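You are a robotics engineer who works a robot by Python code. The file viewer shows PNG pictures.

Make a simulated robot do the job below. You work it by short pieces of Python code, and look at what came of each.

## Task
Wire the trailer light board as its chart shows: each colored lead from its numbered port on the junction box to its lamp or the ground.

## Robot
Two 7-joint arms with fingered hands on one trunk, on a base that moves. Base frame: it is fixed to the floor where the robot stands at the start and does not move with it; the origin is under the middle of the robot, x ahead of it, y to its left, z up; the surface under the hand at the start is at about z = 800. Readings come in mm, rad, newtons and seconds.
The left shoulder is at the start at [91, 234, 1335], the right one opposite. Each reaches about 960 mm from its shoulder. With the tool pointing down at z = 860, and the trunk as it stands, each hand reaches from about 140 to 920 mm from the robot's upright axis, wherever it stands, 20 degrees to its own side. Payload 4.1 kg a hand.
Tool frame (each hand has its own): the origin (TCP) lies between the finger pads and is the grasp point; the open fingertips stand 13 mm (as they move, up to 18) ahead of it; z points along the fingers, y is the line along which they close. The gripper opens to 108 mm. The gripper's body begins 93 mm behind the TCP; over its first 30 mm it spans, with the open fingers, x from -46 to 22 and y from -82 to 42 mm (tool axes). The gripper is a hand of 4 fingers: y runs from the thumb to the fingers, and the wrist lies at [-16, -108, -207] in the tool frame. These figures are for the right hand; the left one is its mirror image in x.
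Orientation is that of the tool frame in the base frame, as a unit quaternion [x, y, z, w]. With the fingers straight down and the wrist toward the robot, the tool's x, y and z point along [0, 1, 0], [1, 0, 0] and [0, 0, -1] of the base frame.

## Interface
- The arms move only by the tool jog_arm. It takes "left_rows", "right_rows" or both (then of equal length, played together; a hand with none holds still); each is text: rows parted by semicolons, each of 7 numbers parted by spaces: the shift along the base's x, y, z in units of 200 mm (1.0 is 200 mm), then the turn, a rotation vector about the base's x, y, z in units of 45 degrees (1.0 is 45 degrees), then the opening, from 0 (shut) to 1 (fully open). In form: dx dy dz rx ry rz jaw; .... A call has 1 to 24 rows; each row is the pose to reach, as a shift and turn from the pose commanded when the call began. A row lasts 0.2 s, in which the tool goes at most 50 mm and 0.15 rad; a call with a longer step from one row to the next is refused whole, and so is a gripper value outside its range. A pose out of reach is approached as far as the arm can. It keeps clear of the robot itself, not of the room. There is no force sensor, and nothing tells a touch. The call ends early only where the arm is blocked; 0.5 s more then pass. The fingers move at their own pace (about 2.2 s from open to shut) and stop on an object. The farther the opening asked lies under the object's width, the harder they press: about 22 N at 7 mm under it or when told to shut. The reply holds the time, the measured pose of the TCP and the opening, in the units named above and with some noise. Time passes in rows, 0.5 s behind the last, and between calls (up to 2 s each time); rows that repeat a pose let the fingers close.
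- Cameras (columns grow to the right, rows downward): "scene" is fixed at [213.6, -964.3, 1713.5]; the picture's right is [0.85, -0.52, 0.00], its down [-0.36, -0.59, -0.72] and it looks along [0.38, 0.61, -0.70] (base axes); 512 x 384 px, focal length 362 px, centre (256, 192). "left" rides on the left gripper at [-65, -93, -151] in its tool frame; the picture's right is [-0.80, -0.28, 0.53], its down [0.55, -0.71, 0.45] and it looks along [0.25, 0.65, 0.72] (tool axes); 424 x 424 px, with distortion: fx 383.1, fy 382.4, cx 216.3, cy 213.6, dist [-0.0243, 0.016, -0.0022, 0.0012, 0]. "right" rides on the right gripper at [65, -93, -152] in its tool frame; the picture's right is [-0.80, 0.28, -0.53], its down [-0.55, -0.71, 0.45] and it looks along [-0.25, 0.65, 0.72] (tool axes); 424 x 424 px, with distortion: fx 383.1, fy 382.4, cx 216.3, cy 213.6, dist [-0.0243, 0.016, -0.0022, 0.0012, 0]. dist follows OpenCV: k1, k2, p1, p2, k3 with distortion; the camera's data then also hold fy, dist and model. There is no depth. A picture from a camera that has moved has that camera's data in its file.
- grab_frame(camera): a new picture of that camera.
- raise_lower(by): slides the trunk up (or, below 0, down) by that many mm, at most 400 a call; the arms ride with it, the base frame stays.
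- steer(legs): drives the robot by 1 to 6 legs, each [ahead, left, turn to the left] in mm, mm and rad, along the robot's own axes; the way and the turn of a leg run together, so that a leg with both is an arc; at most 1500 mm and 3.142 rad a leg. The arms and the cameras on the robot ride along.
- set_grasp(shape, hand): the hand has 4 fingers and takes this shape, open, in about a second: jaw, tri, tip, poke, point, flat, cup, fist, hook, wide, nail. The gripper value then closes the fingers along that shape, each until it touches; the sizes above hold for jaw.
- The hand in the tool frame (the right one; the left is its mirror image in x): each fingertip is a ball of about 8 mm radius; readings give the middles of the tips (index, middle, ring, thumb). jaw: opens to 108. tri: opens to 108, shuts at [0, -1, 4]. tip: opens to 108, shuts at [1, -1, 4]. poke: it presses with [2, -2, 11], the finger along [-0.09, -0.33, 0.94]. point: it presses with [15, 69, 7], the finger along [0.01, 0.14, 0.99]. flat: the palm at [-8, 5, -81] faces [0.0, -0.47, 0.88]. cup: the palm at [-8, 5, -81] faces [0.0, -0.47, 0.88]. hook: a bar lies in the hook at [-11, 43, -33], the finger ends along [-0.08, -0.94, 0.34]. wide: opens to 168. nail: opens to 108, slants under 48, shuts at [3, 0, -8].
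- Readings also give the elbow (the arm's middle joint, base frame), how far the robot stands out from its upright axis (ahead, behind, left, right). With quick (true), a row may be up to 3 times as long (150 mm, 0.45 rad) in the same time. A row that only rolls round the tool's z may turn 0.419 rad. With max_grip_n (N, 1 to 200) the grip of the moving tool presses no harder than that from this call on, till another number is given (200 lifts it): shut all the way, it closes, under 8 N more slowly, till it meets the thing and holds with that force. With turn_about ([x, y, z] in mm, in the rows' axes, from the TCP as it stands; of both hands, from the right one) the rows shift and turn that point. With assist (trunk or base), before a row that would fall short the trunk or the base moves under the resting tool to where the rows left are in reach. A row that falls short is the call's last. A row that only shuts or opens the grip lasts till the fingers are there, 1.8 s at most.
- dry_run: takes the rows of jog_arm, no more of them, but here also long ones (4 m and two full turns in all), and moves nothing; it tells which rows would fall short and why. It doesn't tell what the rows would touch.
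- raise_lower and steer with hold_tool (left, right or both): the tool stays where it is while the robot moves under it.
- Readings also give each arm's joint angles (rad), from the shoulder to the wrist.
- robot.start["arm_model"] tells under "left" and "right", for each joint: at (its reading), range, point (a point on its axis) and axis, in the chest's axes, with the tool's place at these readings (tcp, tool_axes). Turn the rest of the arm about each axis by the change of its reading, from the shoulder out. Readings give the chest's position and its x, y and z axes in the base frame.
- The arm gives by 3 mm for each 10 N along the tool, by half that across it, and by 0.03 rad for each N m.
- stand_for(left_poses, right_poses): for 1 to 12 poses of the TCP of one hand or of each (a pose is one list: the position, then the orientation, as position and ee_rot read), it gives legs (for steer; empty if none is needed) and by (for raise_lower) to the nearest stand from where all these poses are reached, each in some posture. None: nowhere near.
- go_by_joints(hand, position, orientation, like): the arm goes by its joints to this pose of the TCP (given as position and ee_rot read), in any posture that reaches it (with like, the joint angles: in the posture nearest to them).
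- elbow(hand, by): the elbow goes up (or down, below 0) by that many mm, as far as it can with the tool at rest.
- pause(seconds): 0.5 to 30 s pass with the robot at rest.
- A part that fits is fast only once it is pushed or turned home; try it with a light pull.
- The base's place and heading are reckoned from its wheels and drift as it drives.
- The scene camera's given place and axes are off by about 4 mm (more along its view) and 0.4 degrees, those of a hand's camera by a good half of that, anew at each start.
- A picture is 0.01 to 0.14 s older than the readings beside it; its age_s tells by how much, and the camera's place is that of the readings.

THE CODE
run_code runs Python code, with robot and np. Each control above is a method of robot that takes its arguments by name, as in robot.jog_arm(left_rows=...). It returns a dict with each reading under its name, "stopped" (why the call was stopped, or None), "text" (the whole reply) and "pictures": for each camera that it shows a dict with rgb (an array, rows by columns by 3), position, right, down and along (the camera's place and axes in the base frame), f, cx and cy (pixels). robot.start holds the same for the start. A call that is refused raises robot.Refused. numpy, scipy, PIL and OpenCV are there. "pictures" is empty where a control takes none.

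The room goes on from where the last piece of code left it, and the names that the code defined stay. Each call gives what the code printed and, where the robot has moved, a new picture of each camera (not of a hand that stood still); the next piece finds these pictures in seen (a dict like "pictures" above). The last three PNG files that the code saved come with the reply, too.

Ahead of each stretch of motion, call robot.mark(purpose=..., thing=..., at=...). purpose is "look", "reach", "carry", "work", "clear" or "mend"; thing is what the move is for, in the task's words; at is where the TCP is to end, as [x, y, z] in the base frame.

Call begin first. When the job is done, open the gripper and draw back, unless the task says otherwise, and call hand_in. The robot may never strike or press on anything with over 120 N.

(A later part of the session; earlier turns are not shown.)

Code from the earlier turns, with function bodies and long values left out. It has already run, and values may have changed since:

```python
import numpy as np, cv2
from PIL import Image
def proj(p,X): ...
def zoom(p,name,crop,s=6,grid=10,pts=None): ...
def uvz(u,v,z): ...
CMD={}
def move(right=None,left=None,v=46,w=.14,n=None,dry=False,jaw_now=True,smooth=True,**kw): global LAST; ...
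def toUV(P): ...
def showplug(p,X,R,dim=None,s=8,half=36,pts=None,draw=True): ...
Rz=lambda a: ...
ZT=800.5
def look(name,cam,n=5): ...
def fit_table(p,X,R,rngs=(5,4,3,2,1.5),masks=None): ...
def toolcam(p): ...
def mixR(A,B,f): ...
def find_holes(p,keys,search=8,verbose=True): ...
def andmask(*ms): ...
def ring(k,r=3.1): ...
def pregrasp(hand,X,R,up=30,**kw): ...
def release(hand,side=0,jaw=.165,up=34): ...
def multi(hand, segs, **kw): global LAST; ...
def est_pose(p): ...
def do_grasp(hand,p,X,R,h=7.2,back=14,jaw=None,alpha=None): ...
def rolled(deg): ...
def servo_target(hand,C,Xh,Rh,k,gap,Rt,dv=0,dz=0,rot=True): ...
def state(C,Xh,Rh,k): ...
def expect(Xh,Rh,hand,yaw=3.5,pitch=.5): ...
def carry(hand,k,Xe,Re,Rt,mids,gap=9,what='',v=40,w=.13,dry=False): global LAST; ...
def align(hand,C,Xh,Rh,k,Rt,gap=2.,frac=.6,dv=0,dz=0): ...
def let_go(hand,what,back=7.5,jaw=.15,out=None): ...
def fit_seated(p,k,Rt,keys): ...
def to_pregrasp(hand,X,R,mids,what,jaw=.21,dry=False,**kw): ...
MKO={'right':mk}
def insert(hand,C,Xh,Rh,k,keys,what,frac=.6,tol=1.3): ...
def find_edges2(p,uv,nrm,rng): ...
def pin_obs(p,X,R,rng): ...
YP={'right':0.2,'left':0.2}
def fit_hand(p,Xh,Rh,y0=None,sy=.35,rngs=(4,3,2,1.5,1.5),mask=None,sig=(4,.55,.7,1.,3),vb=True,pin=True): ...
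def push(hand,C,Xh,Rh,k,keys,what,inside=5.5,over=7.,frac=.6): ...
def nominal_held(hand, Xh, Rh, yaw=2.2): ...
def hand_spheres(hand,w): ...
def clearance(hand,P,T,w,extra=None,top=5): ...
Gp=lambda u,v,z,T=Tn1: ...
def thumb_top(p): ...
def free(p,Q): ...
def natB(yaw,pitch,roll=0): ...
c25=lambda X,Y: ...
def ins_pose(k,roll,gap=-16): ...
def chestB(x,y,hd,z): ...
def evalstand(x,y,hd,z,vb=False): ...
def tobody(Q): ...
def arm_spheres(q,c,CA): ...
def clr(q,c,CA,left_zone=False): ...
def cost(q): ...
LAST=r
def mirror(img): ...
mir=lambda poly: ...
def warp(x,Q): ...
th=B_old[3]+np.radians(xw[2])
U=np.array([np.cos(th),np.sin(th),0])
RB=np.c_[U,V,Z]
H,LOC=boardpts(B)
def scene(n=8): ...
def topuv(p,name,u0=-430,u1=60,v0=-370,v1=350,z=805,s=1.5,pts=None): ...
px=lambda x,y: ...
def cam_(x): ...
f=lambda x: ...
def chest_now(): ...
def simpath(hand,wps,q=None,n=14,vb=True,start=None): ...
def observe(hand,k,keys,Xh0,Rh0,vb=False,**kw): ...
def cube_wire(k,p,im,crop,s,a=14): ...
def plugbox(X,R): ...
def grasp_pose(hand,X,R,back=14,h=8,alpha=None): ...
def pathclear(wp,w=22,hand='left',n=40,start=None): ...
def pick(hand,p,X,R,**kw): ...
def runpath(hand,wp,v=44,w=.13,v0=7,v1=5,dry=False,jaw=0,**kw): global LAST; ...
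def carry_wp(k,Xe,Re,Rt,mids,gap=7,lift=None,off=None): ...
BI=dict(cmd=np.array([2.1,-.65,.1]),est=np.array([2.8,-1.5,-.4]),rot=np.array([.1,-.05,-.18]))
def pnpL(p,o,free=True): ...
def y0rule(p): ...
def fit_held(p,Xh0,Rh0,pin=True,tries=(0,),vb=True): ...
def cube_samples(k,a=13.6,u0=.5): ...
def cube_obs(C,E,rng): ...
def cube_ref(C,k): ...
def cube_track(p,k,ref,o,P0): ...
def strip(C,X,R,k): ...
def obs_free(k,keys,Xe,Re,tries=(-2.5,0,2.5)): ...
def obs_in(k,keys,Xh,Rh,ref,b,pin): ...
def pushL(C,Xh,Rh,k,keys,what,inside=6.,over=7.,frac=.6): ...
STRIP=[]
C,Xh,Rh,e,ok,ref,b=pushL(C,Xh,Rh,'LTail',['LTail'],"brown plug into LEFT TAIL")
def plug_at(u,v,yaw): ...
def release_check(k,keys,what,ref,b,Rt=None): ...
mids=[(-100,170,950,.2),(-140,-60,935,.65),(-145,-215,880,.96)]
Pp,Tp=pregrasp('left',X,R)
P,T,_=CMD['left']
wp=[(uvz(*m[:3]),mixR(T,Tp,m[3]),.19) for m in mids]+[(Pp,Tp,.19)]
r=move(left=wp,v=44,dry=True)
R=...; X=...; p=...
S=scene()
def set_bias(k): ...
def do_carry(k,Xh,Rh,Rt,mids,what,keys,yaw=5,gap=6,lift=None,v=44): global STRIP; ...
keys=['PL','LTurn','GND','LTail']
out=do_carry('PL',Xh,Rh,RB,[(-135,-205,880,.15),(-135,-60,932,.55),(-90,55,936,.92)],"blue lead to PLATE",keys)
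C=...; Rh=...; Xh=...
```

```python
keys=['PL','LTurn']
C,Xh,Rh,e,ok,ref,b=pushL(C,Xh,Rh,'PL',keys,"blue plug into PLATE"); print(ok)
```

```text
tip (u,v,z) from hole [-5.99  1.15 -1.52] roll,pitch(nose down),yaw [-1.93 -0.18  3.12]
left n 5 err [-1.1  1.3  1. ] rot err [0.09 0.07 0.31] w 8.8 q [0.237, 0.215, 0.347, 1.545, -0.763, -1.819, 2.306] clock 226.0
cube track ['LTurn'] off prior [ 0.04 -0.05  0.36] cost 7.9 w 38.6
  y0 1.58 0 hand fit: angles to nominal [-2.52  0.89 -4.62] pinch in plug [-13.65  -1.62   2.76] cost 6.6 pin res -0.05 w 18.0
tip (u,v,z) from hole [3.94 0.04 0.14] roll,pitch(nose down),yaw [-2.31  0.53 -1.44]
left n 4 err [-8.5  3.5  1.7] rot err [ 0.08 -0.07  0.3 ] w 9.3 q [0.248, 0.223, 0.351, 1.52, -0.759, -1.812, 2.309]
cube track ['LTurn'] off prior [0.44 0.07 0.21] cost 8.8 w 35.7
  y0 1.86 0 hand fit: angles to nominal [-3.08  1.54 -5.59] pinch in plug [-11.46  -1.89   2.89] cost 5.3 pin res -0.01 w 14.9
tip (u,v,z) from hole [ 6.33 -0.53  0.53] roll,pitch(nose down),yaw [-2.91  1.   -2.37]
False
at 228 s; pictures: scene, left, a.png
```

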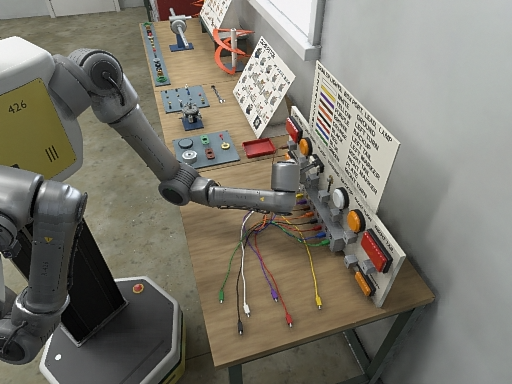

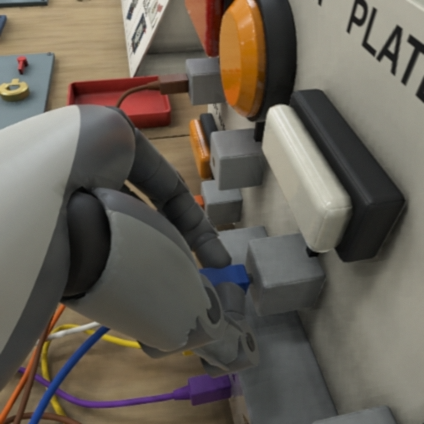

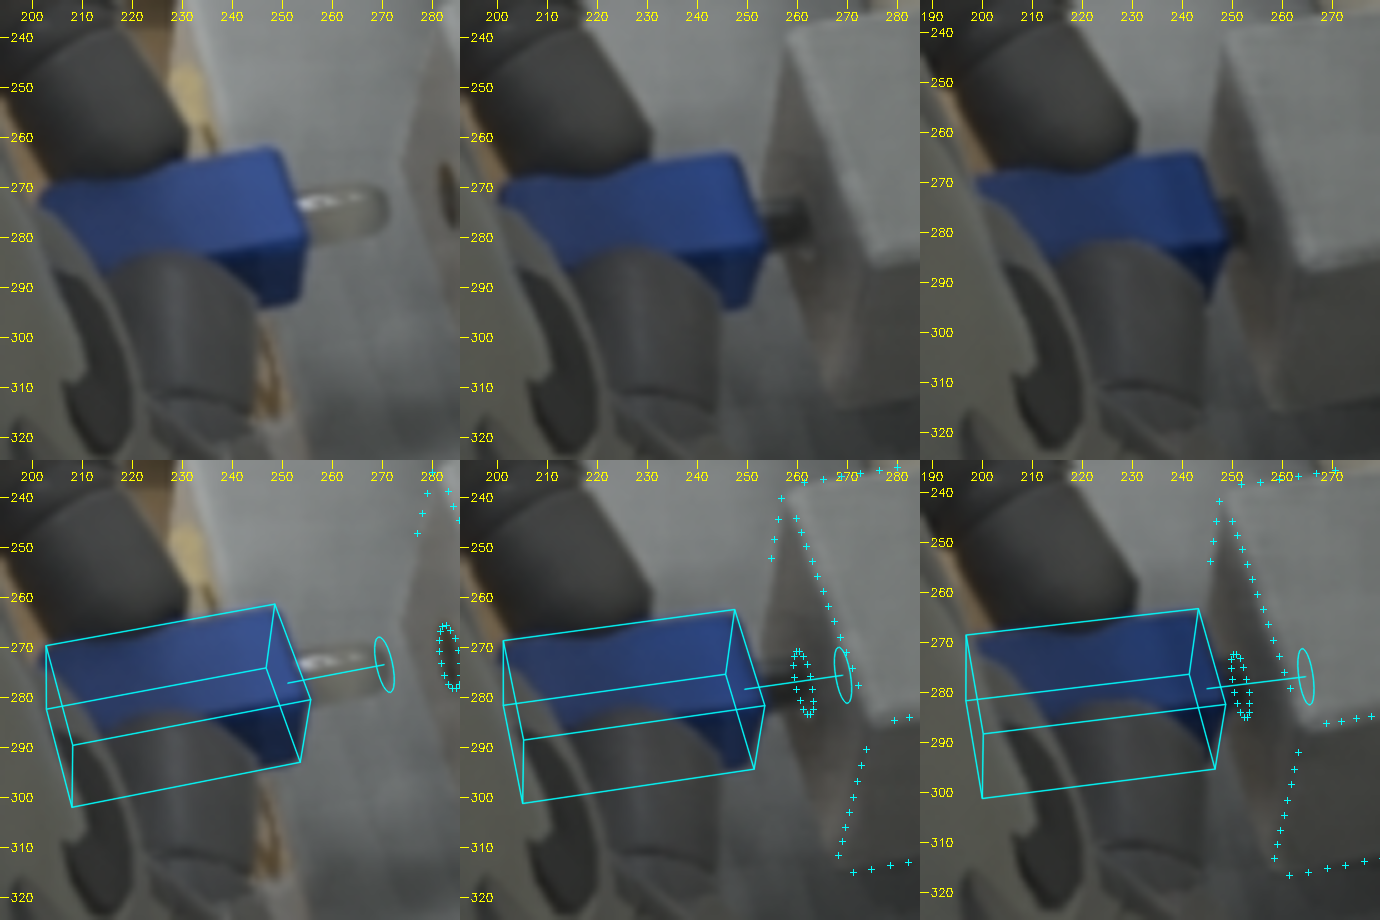

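```python
P,T,_=CMD['left']
move(left=[(P+4*U,T,0)],v=2.2)
C,Xh,Rh,e=obs_in('PL',keys,Xh,Rh,ref,b,False); print(LAST['left_fingertips'])
```

```text
left n 2 err [-8.5  3.5  0.4] rot err [ 0.08 -0.07  0.3 ] w 9.4 q [0.253, 0.23, 0.354, 1.508, -0.756, -1.805, 2.309]
cube track ['LTurn'] off prior [-0.01 -0.6   0.48] cost 11.9 w 37.7
  y0 1.85 0 hand fit: angles to nominal [-3.3   1.72 -5.3 ] pinch in plug [-10.64  -1.78   2.95] cost 3.2 pin res -1.38 w 12.7
tip (u,v,z) from hole [ 9.5  -0.27  0.32] roll,pitch(nose down),yaw [-3.03  1.06 -2.08]
[[-3.2, 11.1, -8.5], [8.7, -3.1, -62.8], [27.1, -4.5, -70.8], [-1.8, -11.2, -10.7]]
at 228 s; pictures: scene, left, a.png
```

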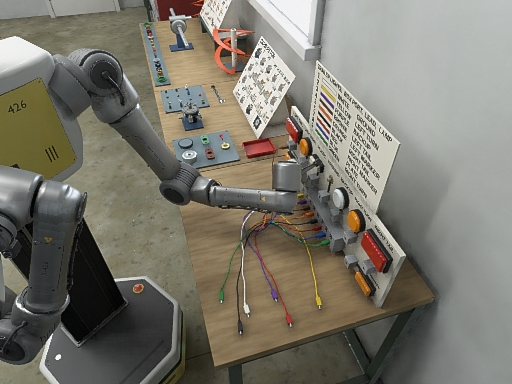

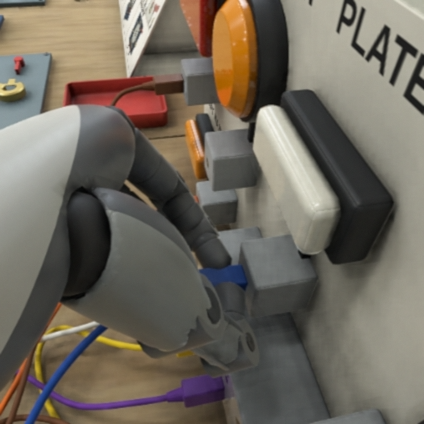

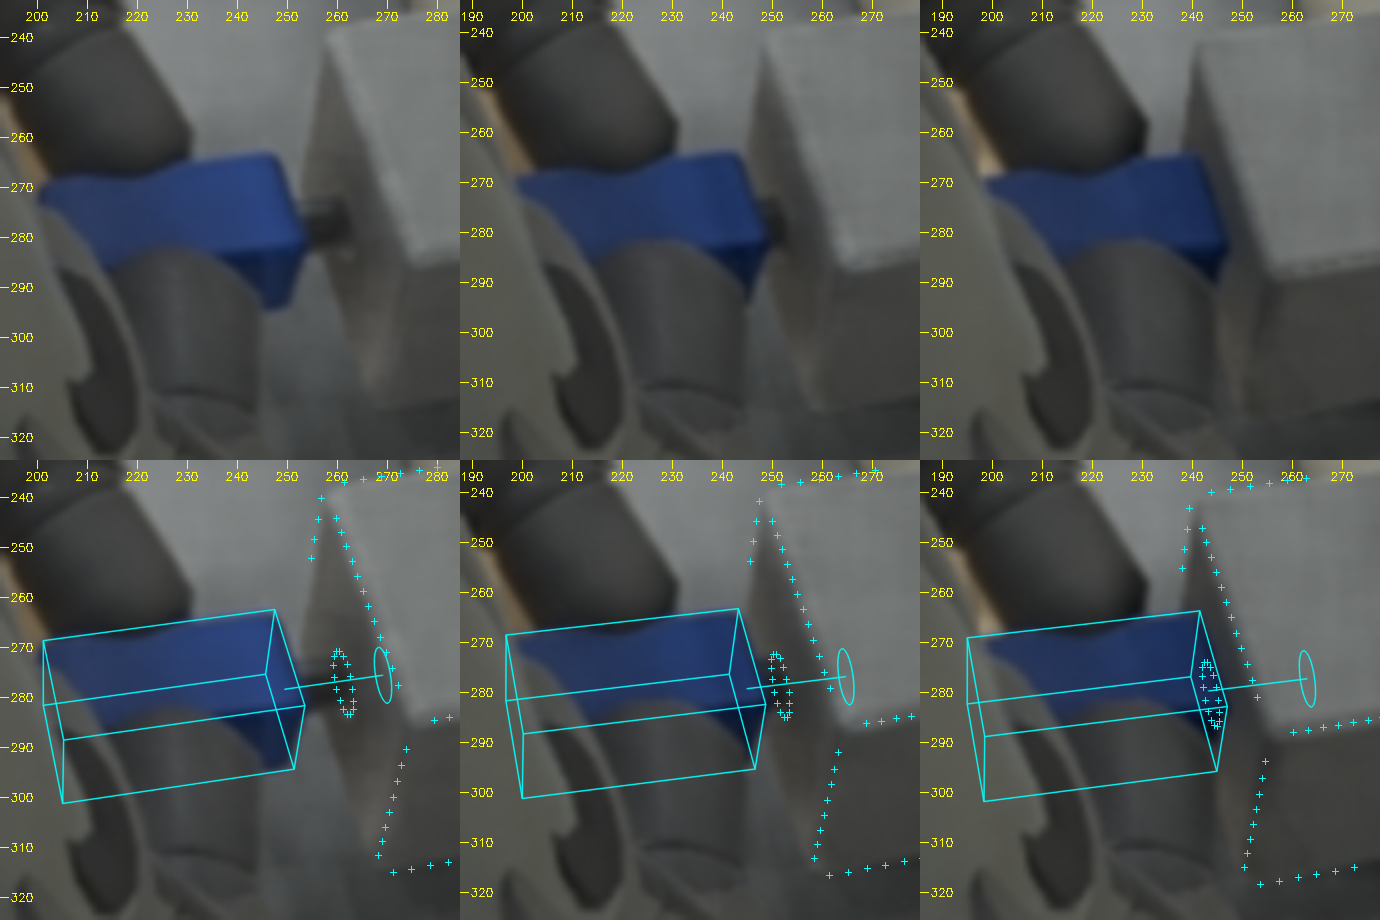

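```python
P,T,_=CMD['left']
move(left=[(P+1.5*U,T,0)],v=2.2)
C,Xh,Rh,e=obs_in('PL',keys,Xh,Rh,ref,b,False)
def release_check(k,keys,what,ref,b,Rt=None,back=7.5,out=None):
    let_go('left',what,back=back,out=out)
    p=look('rel_'+k,'left',6); C=cube_track(p,k,ref,find_holes(p,[x for x in keys if x!=k],search=14,verbose=False),est_pose(p)[0]+b)
    Rt=RB if Rt is None else Rt
    Image.fromarray(np.hstack([showplug(C,H[k]-.3*U,Rt,None,6,46,draw=False),showplug(C,H[k]-.3*U,Rt,None,6,46,proj(C,cube_samples(k)[:,:3]))])).save('b.png')
    return C
def go_pick(name,X,R,mids,jaw=.19):
    Pp,Tp=pregrasp('left',X,R); P,T,_=CMD['left']
    wp=[(uvz(*m[:3]),mixR(T,Tp,m[3]),jaw) for m in mids]+[(Pp,Tp,jaw)]
    print([c for c in pathclear(wp) if c[2]!='table'][:2]); simpath('left',wp,n=3)
    r=move(left=wp,v=44,dry=True)
    if 'every row is in reach' not in r['text']: return None
    p,X,R=to_pregrasp('left',X,R,mids,name+" lead's free plug",jaw=jaw)
    Image.fromarray(np.hstack([showplug(p,X,R,None,6,60,draw=False),showplug(p,X,R,None,6,60)])).save('a.png')
    return p,X,R
if e[0]>9:
    release_check('PL',keys,"blue plug in PLATE",ref,b,back=9.5)
    DY=3
    p,X,R=go_pick('yellow',*plug_at(-107.6,-288.7,-104),[(-85,10,945,.25),(-125,-130,925,.7),(-125,-240,875,.97)])
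```

```text
left n 1 err [-7.8  2.5  0.9] rot err [ 0.08 -0.07  0.3 ] w 9.4 q [0.257, 0.232, 0.356, 1.503, -0.754, -1.801, 2.311]
cube track ['LTurn'] off prior [ 0.64 -0.07  0.1 ] cost 10.3 w 36.6
  y0 1.98 0 hand fit: angles to nominal [-3.46  1.83 -5.43] pinch in plug [-11.97  -1.72   3.16] cost 7.4 pin res -1.63 w 13.6
tip (u,v,z) from hole [12.61 -0.26 -0.44] roll,pitch(nose down),yaw [-3.29  1.2  -2.21]
left n 7 err [ 0.7 -0.1 -0.8] rot err [-0.03 -0.06  0.27] w 17.0 q [0.25, 0.211, 0.353, 1.625, -0.789, -1.878, 2.236] clock 231.7
cube track ['LTurn'] off prior [-0.57  0.08  0.25] cost 10.1 w 33.7
[(27.9, 'thumb', 'sPL', (np.float64(-15.0), np.float64(80.0), np.float64(938.0))), (36.6, 'index', 'sPL', (np.float64(-24.0), np.float64(73.0), np.float64(939.0)))]
[-15.  80. 938.] q [ 0.25  0.21  0.35  1.62 -0.79 -1.88  2.24] m 0.13 e 0.0 elbow [-400.  124.  965.] wrist [-140.  -37. 1097.]
[-100.  -20.  944.] q [ 0.04  0.15  0.06  1.98 -0.68 -1.7   1.93] m 0.31 e 0.0 elbow [-469.  176.  941.] wrist [-271.  -38. 1103.]
[-125. -133.  924.] q [ 0.01  0.27 -0.1   2.   -0.35 -1.38  1.67] m 0.51 e 0.0 elbow [-441.  212.  949.] wrist [-272.  -45. 1084.]
[-121. -275.  831.] q [ 0.2   0.37 -0.25  1.54  0.01 -0.86  1.4 ] m 0.77 e 0.0 elbow [-375.  165.  972.] wrist [-202. -125.  991.]
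16 rows: every row is in reach
left fingertips at the last pose, as now bent (base frame): [[606.0, -644.0, 839.0], [604.0, -603.0, 869.0], [610.0, -583.0, 866.0], [579.0, -627.0, 839.0]]
left n 16 err [-0.9 -0.3  0.4] rot err [-0.16 -0.01  0.05] w 19.6 q [0.195, 0.394, -0.264, 1.553, 0.009, -0.866, 1.431]
plug moved [-0.27 -2.94  0.  ] yaw -119.41296652498282 uv [-107.04 -291.6   805.7 ]
at 235 s; pictures: scene, left, b.png, a.png
```

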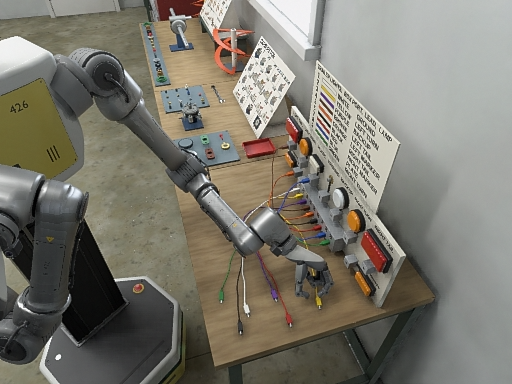

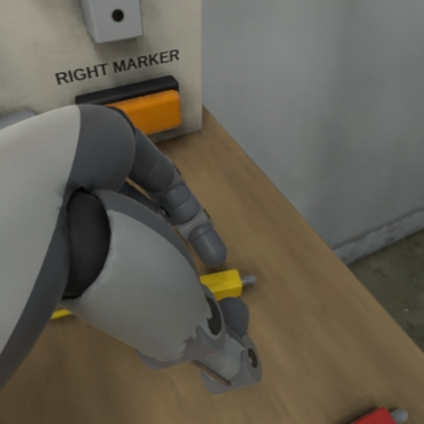

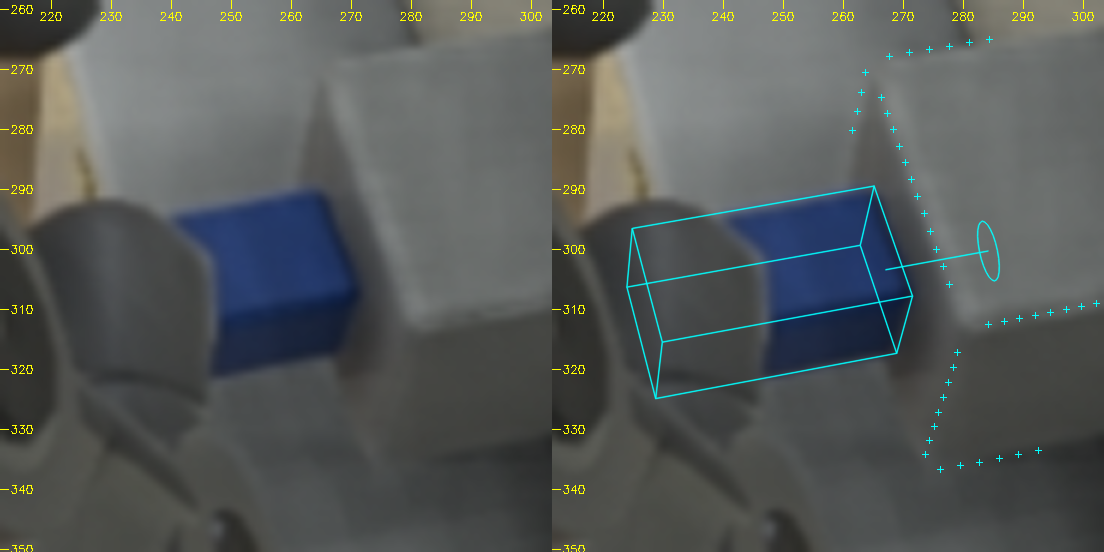

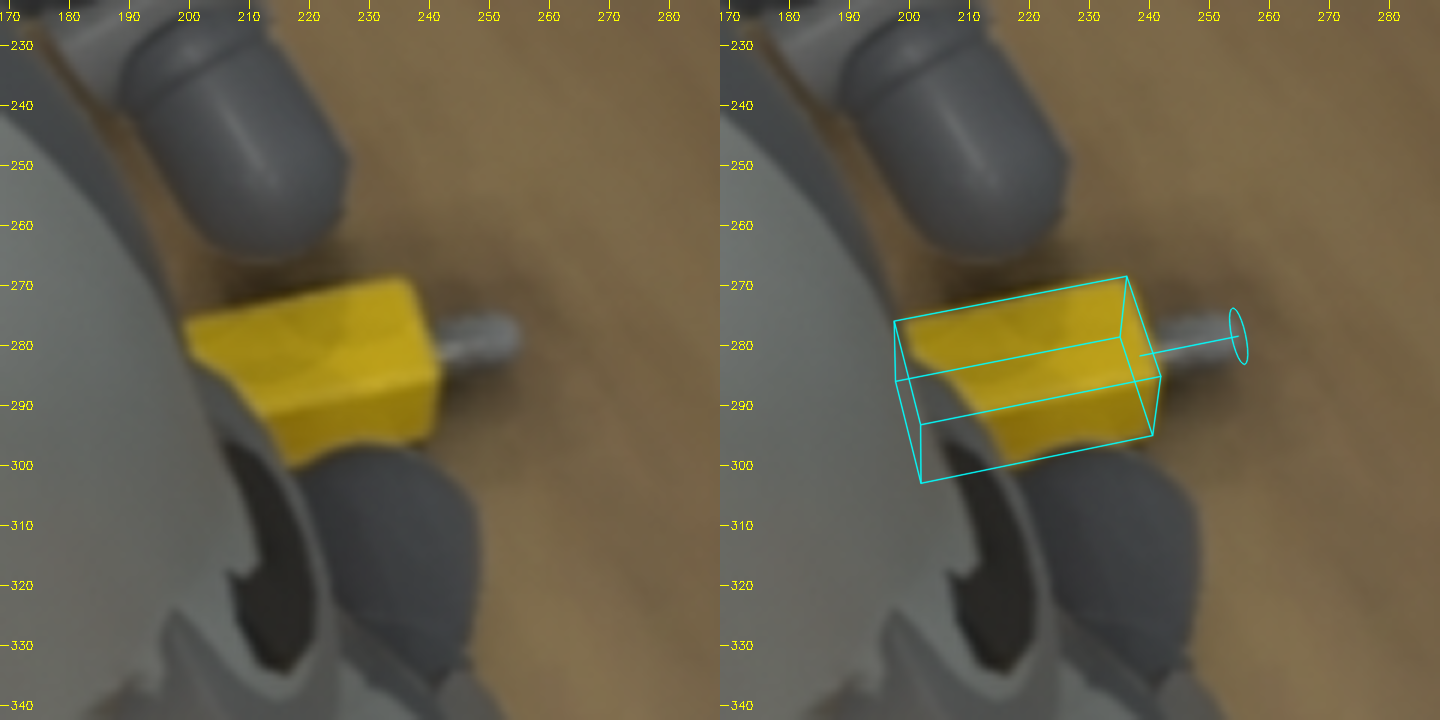

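```python
Image.fromarray(np.hstack(STRIP[-2:])).save('c.png')
Xh,Rh,ok=pick('left',p,X,R,jaw=.19,back=14.5)
keys=['LTurn']
if ok:
    out=do_carry('LTurn',Xh,Rh,RB,[(-185,-200,865,.14),(-218,-55,920,.45),(-165,85,948,.76),(-85,160,938,.96)],"yellow lead to LEFT TURN",keys,yaw=4)
    if out: C,Xh,Rh,e=out
```

```text
offset [ 0.87  0.29 -0.4 ]
left n 5 err [0.  1.5 1.7] rot err [ 0.01  0.04 -0.09] w 7.8 q [0.227, 0.374, -0.251, 1.41, 0.002, -0.763, 1.424] clock 237.2
[[ -2.2  12.3  -7.5]
 [ -0.6 -12.9  -8.4]]
hand fit: angles to nominal [ 0.23 -0.28 -0.78] pinch in plug [-14.95  -0.33   2.45] cost 3.9 pin res 0.14
hold ok True
[(24.8, 'thumb', 'sLTurn', (np.float64(-18.0), np.float64(171.0), np.float64(906.0)))]
[-103. -280.  800.] q [ 0.24  0.37 -0.25  1.39 -0.01 -0.75  1.43] m 0.77 e 0.0 elbow [-372.  152.  976.] wrist [-186. -131.  960.]
[-192. -173.  876.] q [-0.06  0.17 -0.2   1.95 -0.42 -1.21  1.63] m 0.57 e 0.0 elbow [-490.  212.  939.] wrist [-323.  -63. 1036.]
[-219.  -36.  925.] q [-0.21 -0.02 -0.13  2.19 -0.79 -1.52  1.81] m 0.32 e 0.0 elbow [-583.  218.  938.] wrist [-388.   -9. 1085.]
[-157.   96.  948.] q [-0.11 -0.01  0.18  2.17 -0.85 -1.75  1.93] m 0.26 e 0.0 elbow [-551.  196.  935.] wrist [-316.   33. 1107.]
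[-18. 171. 906.] q [ 0.12  0.19  0.48  1.68 -0.76 -1.73  2.19] m 0.27 e 0.0 elbow [-432.  171.  951.] wrist [-142.   51. 1065.]
21 every row is in reach
left n 21 err [-1.3  0.2  0.2] rot err [-0.12 -0.17  0.09] w 6.9 q [0.072, 0.253, 0.41, 1.7, -0.681, -1.791, 2.253] clock 241.9
  LTurn [284.03 272.78] off [-6.3   1.24] depth 0.55 ring 0.021 rad 2.97
pnp ['LTurn'] off prior (u,v,z) [0.08 0.27 0.11] rot [ 0.1  -0.05 -0.18] | to cmd [ 2.12 -0.25 -0.18] to est [ 2.98 -1.82  0.03] sd [0.38 0.36 0.71]
  y0 1.52 -2.5 hand fit: angles to nominal [-2.71 -0.08 -4.23] pinch in plug [-15.53  -1.29   2.36] cost 13.7 pin res 0.11 w 23.0
  y0 1.52 0 hand fit: angles to nominal [-2.75  0.05 -3.99] pinch in plug [-15.54  -1.26   2.36] cost 13.4 pin res 0.08 w 23.0
  y0 1.52 2.5 hand fit: angles to nominal [-2.81  0.16 -3.86] pinch in plug [-15.55  -1.24   2.36] cost 13.6 pin res 0.06 w 23.0
tip (u,v,z) from hole [-5.45  0.15  0.01] roll,pitch(nose down),yaw [-2.7  -0.66 -0.08]
at 242 s; pictures: scene, left, c.png, b.png, a.png
```

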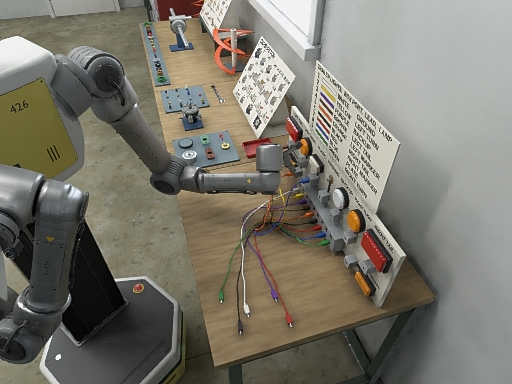

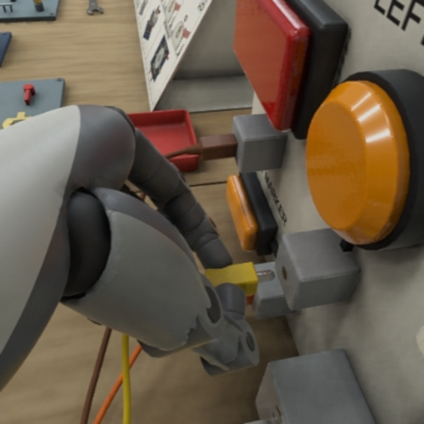

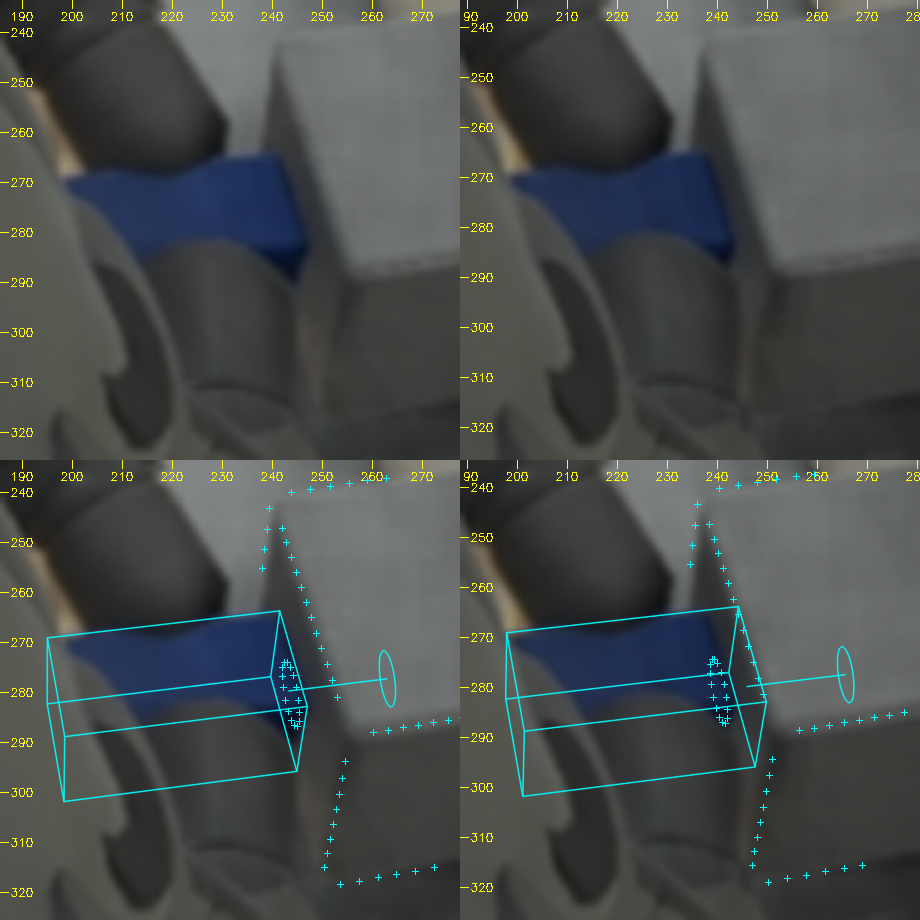

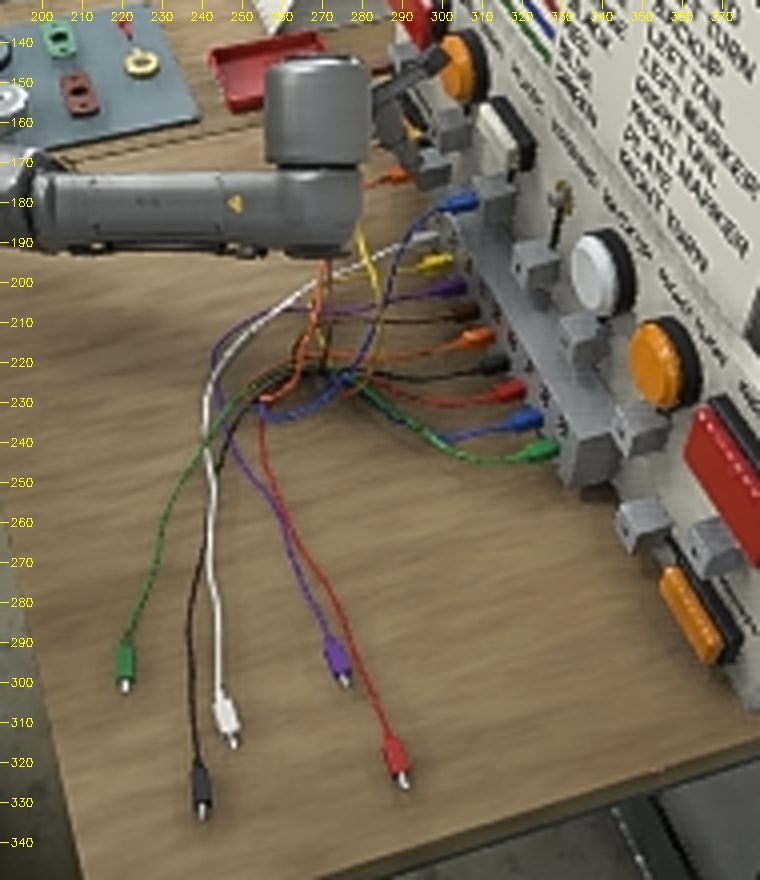

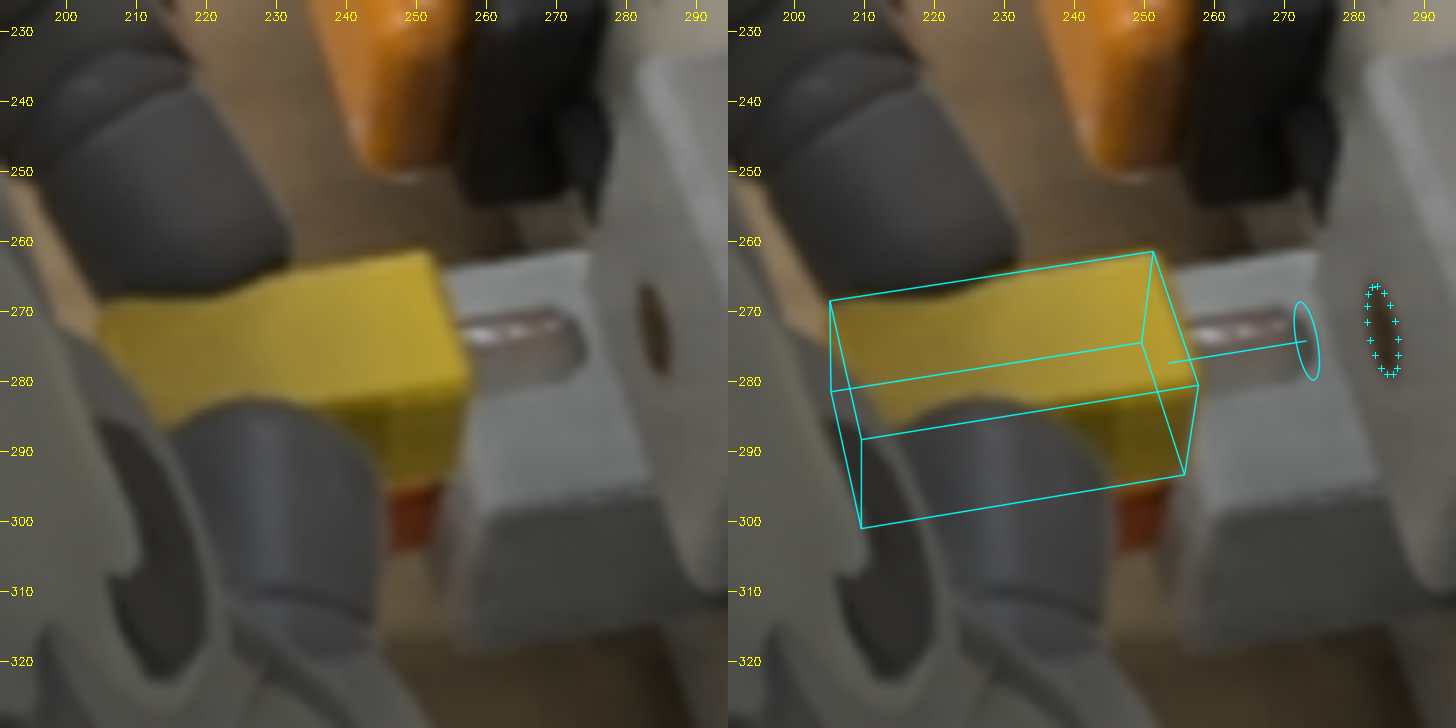

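```python
C,Xh,Rh,e,ok,ref,b=pushL(C,Xh,Rh,'LTurn',keys,"yellow plug into LEFT TURN",over=7.5); print(ok)
S=scene(12); topuv(S,'b.png',-400,-100,-350,-100,z=805.7,s=3.2)
```

```text
tip (u,v,z) from hole [-5.45  0.15  0.01] roll,pitch(nose down),yaw [-2.7  -0.66 -0.08]
left n 5 err [-2.7  2.6 -0.5] rot err [ 0.25 -0.08  0.19] w 8.1 q [0.091, 0.269, 0.419, 1.665, -0.67, -1.787, 2.246] clock 243.4
cube track [] off prior [ 0.32 -0.19  0.25] cost 6.1 w 36.8
  y0 2.18 0 hand fit: angles to nominal [-2.8   0.23 -9.48] pinch in plug [-15.1   -2.91   1.84] cost 20.2 pin res 0.42 w 27.4
tip (u,v,z) from hole [ 3.63 -0.15 -0.25] roll,pitch(nose down),yaw [-2.41 -0.04 -5.38]
left n 4 err [-6.   2.6  0.6] rot err [0.2  0.14 0.04] w 8.5 q [0.105, 0.281, 0.424, 1.637, -0.663, -1.777, 2.246]
cube track [] off prior [ 0.43  0.16 -0.11] cost 10.0 w 35.9
  y0 1.93 0 hand fit: angles to nominal [-3.21  0.01 -4.66] pinch in plug [-13.58  -2.16   2.51] cost 8.1 pin res 0.73 w 20.4
tip (u,v,z) from hole [ 9.52  0.81 -1.06] roll,pitch(nose down),yaw [-2.9   0.   -0.71]
True
at 245 s; pictures: scene, left, a.png, b.png
```

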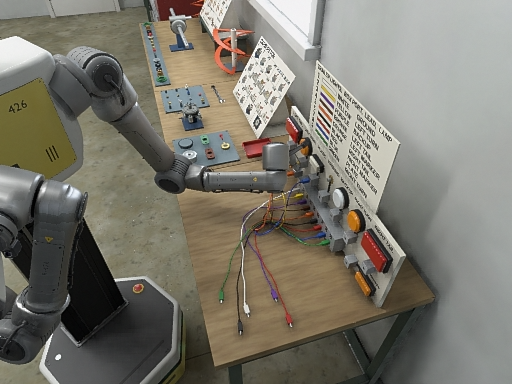

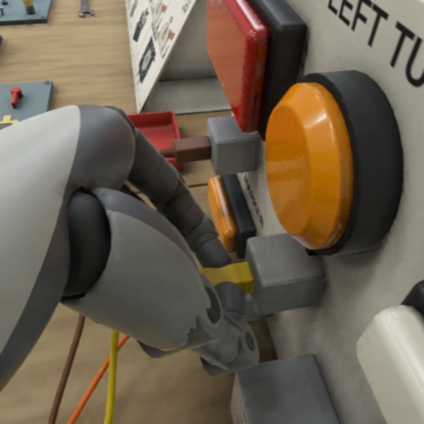

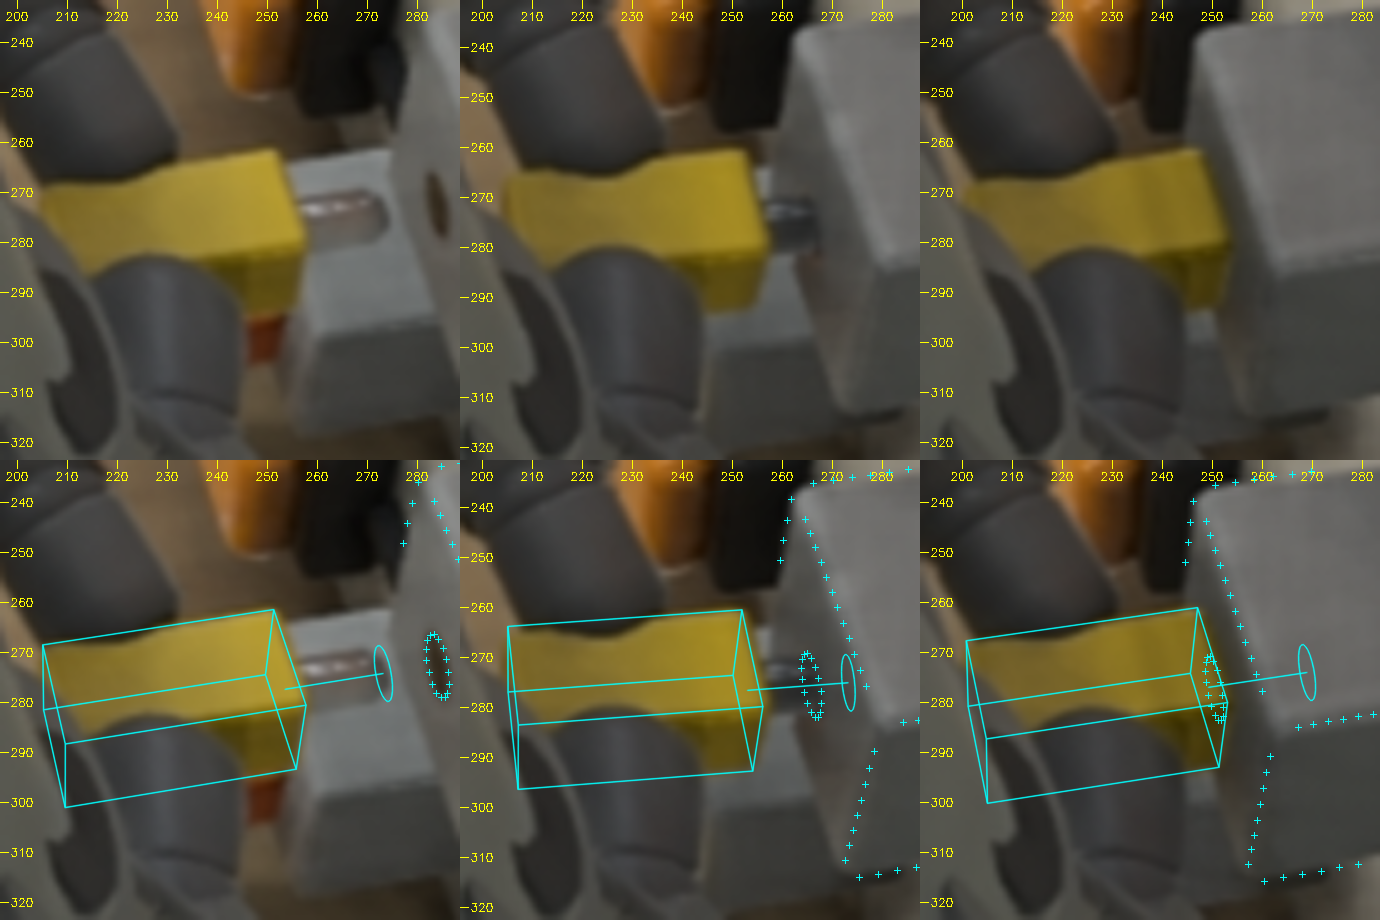

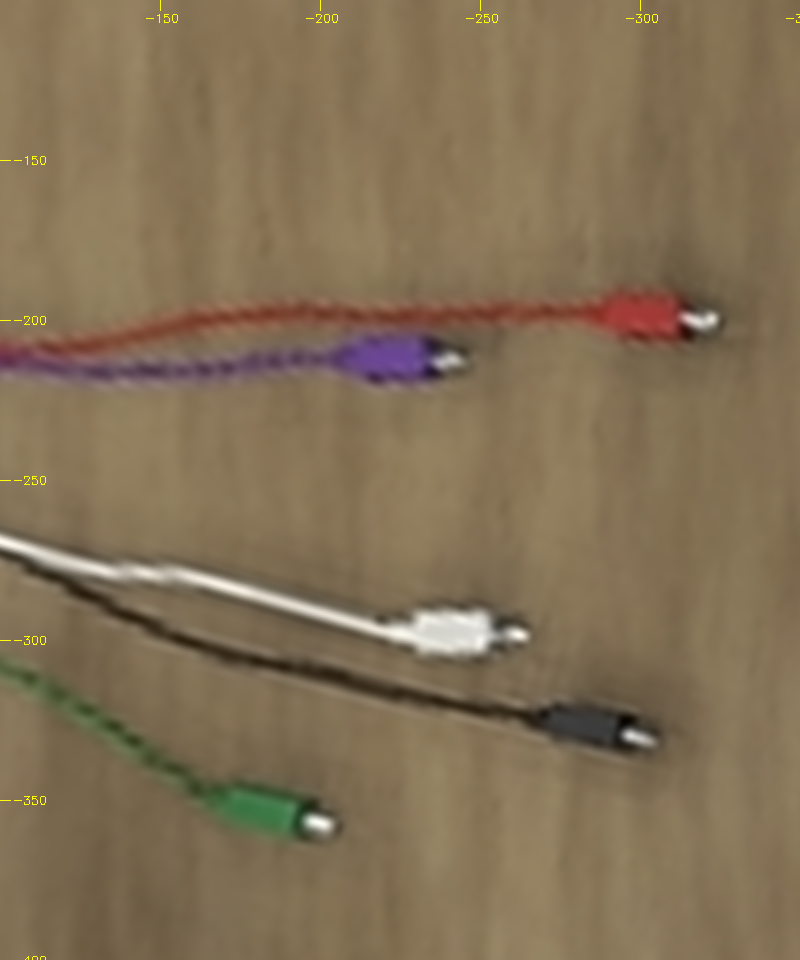

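```python
release_check('LTurn',keys,"yellow plug in LEFT TURN",ref,b,back=7.5)
DY=3
p,X,R=go_pick('red',*plug_at(-199.8,-313.5,-94),[(-95,90,955,.2),(-170,-90,935,.62),(-210,-250,880,.96)])
```

```text
left n 7 err [-1.2  0.7 -0.1] rot err [ 0.03 -0.06  0.12] w 15.7 q [0.119, 0.236, 0.466, 1.752, -0.731, -1.826, 2.14] clock 248.2
cube track [] off prior [ 0.14 -0.03  0.1 ] cost 5.4 w 36.5
[(28.4, 'thumb', 'turn1', (np.float64(-19.0), np.float64(171.0), np.float64(936.0))), (41.2, 'thumb', 'turn1', (np.float64(-31.0), np.float64(160.0), np.float64(940.0)))]
[-19. 171. 936.] q [ 0.13  0.24  0.46  1.74 -0.73 -1.82  2.15] m 0.18 e 0.0 elbow [-417.  177.  955.] wrist [-142.   51. 1096.]
[-131.   23.  951.] q [-0.04  0.09  0.08  2.1  -0.74 -1.73  1.9 ] m 0.28 e 0.0 elbow [-504.  193.  936.] wrist [-299.   -6. 1111.]
[-185. -139.  924.] q [-0.02  0.13 -0.18  2.04 -0.56 -1.47  1.74] m 0.47 e 0.0 elbow [-496.  191.  937.] wrist [-339.  -67. 1084.]
[-215. -302.  831.] q [ 0.15  0.16 -0.33  1.6  -0.38 -1.04  1.67] m 0.56 e 0.0 elbow [-453.  137.  948.] wrist [-321. -168.  991.]
15 rows: every row is in reach
left fingertips at the last pose, as now bent (base frame): [[509.0, -640.0, 838.0], [500.0, -602.0, 868.0], [502.0, -581.0, 865.0], [479.0, -629.0, 839.0]]
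left n 15 err [ 0.3 -0.7  0.9] rot err [-0.02  0.1   0.41] w 19.3 q [0.157, 0.216, -0.38, 1.621, -0.363, -1.061, 1.74]
plug moved [-0.53 -1.32  0.  ] yaw -109.88958533006088 uv [-199.94 -314.91  805.7 ]
at 252 s; pictures: scene, left, b.png, a.png
```

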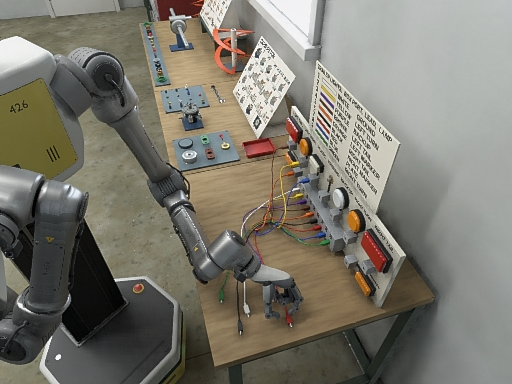

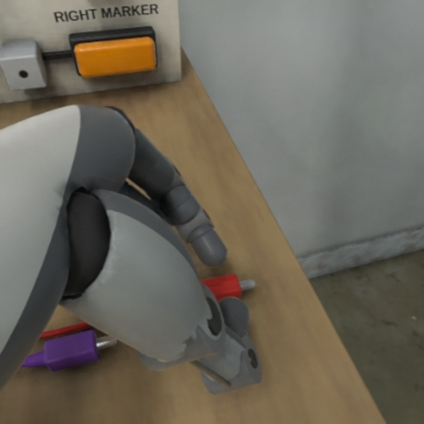

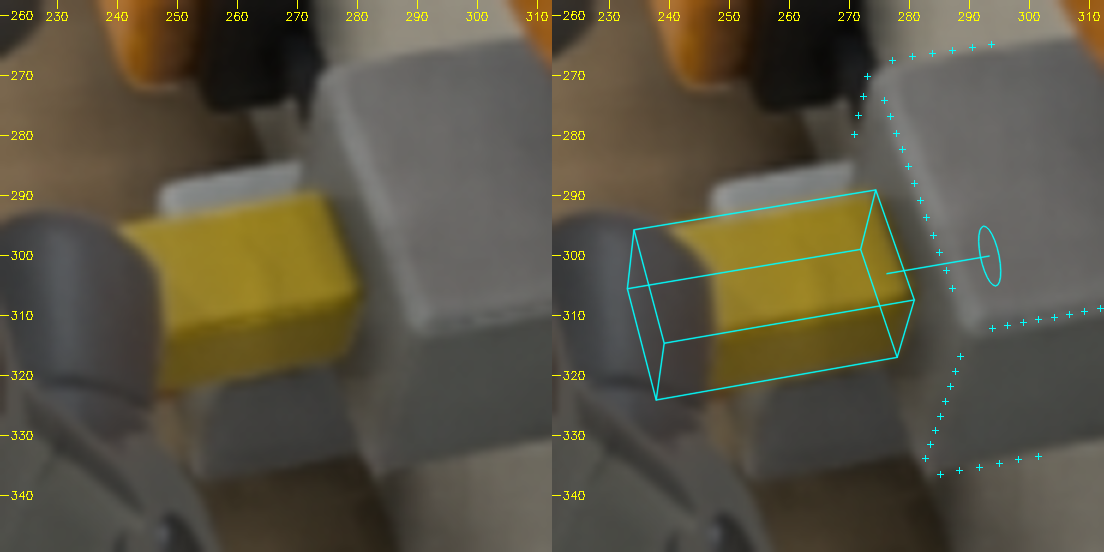

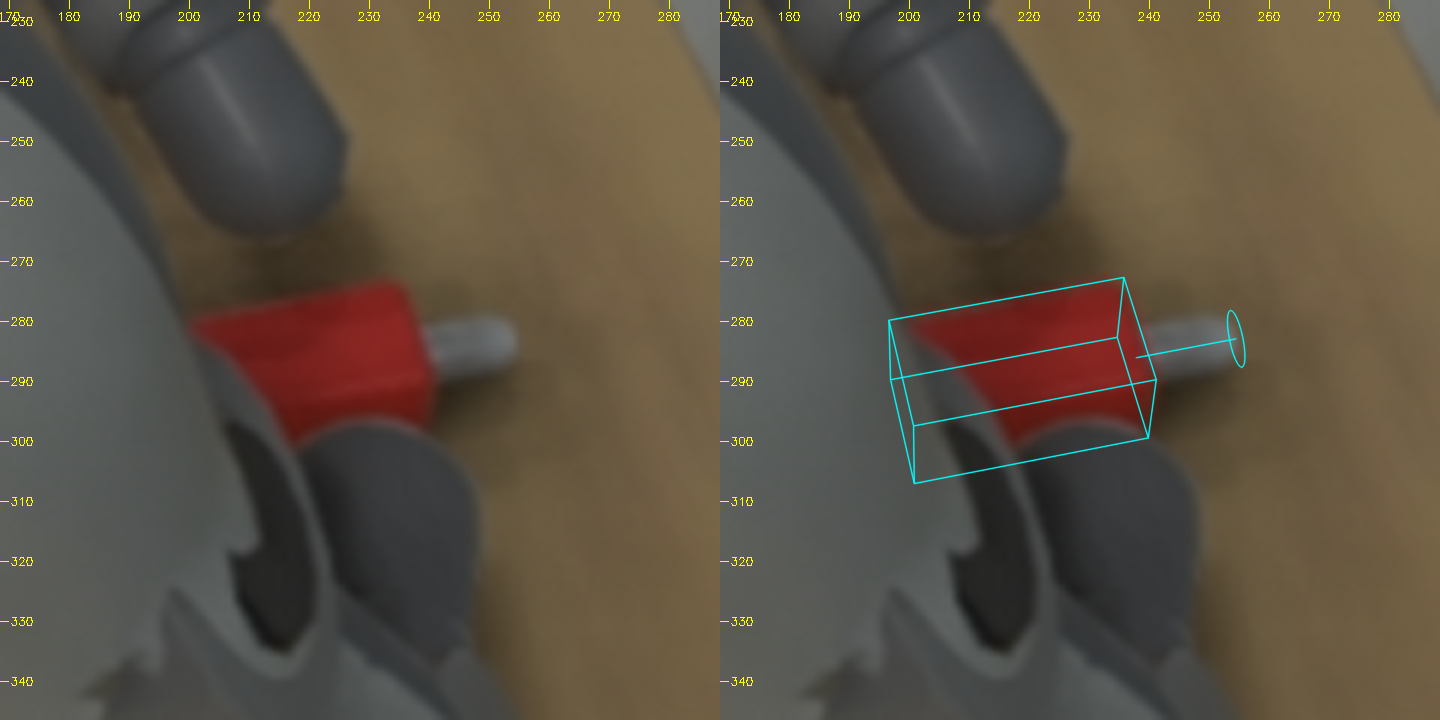

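```python
Xp_,Rp_=fit_table(p,*plug_at(-212.5,-235.5,-89),masks=[MKO['left']]); print('purple',toUV(Xp_),np.degrees(np.arctan2(Rp_[1,0],Rp_[0,0])-th))
Xh,Rh,ok=pick('left',p,X,R,jaw=.19,back=14.5)
keys=['RM','RTurn','BK']
RtRM=rolled(-14)
if ok:
    out=do_carry('RM',Xh,Rh,RtRM,[(-168,-268,856,.33),(-98,-218,860,.82)],"red lead to RIGHT MARKER",keys,yaw=4)
    if out: C,Xh,Rh,e=out
```

```text
purple [-212.5 -235.5  805.7] -89.0
offset [-0.31  0.69 -1.14]
left n 5 err [ 0.1 -0.7  2.6] rot err [-0.17  0.12  0.15] w 8.4 q [0.169, 0.23, -0.377, 1.506, -0.372, -0.958, 1.785] clock 254.1
[[ -2.9  12.2  -7. ]
 [ -0.7 -13.4  -8.9]]
hand fit: angles to nominal [ 0.22 -0.07 -0.19] pinch in plug [-14.75  -0.12   2.65] cost 3.1 pin res 0.20
hold ok True
[(22.1, 'thumb', 'sRM', (np.float64(-15.0), np.float64(-208.0), np.float64(835.0)))]
[-200. -303.  799.] q [ 0.18  0.23 -0.38  1.48 -0.38 -0.95  1.79] m 0.63 e 0.0 elbow [-431.  142.  953.] wrist [-306. -169.  959.]
[-181. -281.  852.] q [ 0.2   0.11 -0.27  1.57 -0.54 -1.26  1.97] m 0.51 e 0.0 elbow [-461.  110.  950.] wrist [-323. -188. 1013.]
[-149. -249.  858.] q [ 0.28  0.01 -0.14  1.47 -0.7  -1.47  2.26] m 0.41 e 0.0 elbow [-475.   65.  958.] wrist [-311. -218. 1024.]
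[-108. -221.  860.] q [ 0.44 -0.02  0.03  1.27 -0.74 -1.65  2.55] m 0.36 e 0.0 elbow [-457.   12.  983.] wrist [-261. -254. 1034.]
[ -15. -208.  835.] q [ 0.73  0.11  0.19  0.71 -0.62 -1.6   2.92] m 0.08 e 0.0 elbow [-372.  -49. 1056.] wrist [-139. -285. 1018.]
18 every row is in reach
left n 18 err [ 0.3  0.4 -0.2] rot err [-0.01 -0.09  0.11] w 6.9 q [0.695, 0.168, 0.014, 0.784, -0.449, -1.669, 2.962] clock 258.9
  RM [278.95 271.16] off [-3.31 -0.67] depth 0.54 ring 0.024 rad 2.68
  RTurn [299.8  115.39] off [-4.24 -0.16] depth 0.75 ring 0.005 rad 3.08
pnp ['RM', 'RTurn'] off prior (u,v,z) [ 1.84 -0.99  0.57] rot [-0.02 -0.15 -0.14] | to cmd [ 1.38 -0.62  0.34] to est [ 1.95 -1.24  0.57] sd [0.12 0.12 0.21]
  y0 1.20 -2.5 hand fit: angles to nominal [-1.1   0.59 -5.56] pinch in plug [-15.    -1.35   2.5 ] cost 7.6 pin res -0.34 w 20.9
  y0 1.20 0 hand fit: angles to nominal [-1.16  0.7  -5.08] pinch in plug [-15.01  -1.3    2.54] cost 7.7 pin res -0.44 w 21.0
  y0 1.20 2.5 hand fit: angles to nominal [-1.23  0.85 -4.75] pinch in plug [-15.05  -1.29   2.58] cost 8.2 pin res -0.52 w 20.7
tip (u,v,z) from hole [-3.89 -1.77  0.16] roll,pitch(nose down),yaw [-15.05  -0.47  -1.58]
at 259 s; pictures: scene, left, b.png, a.png
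```

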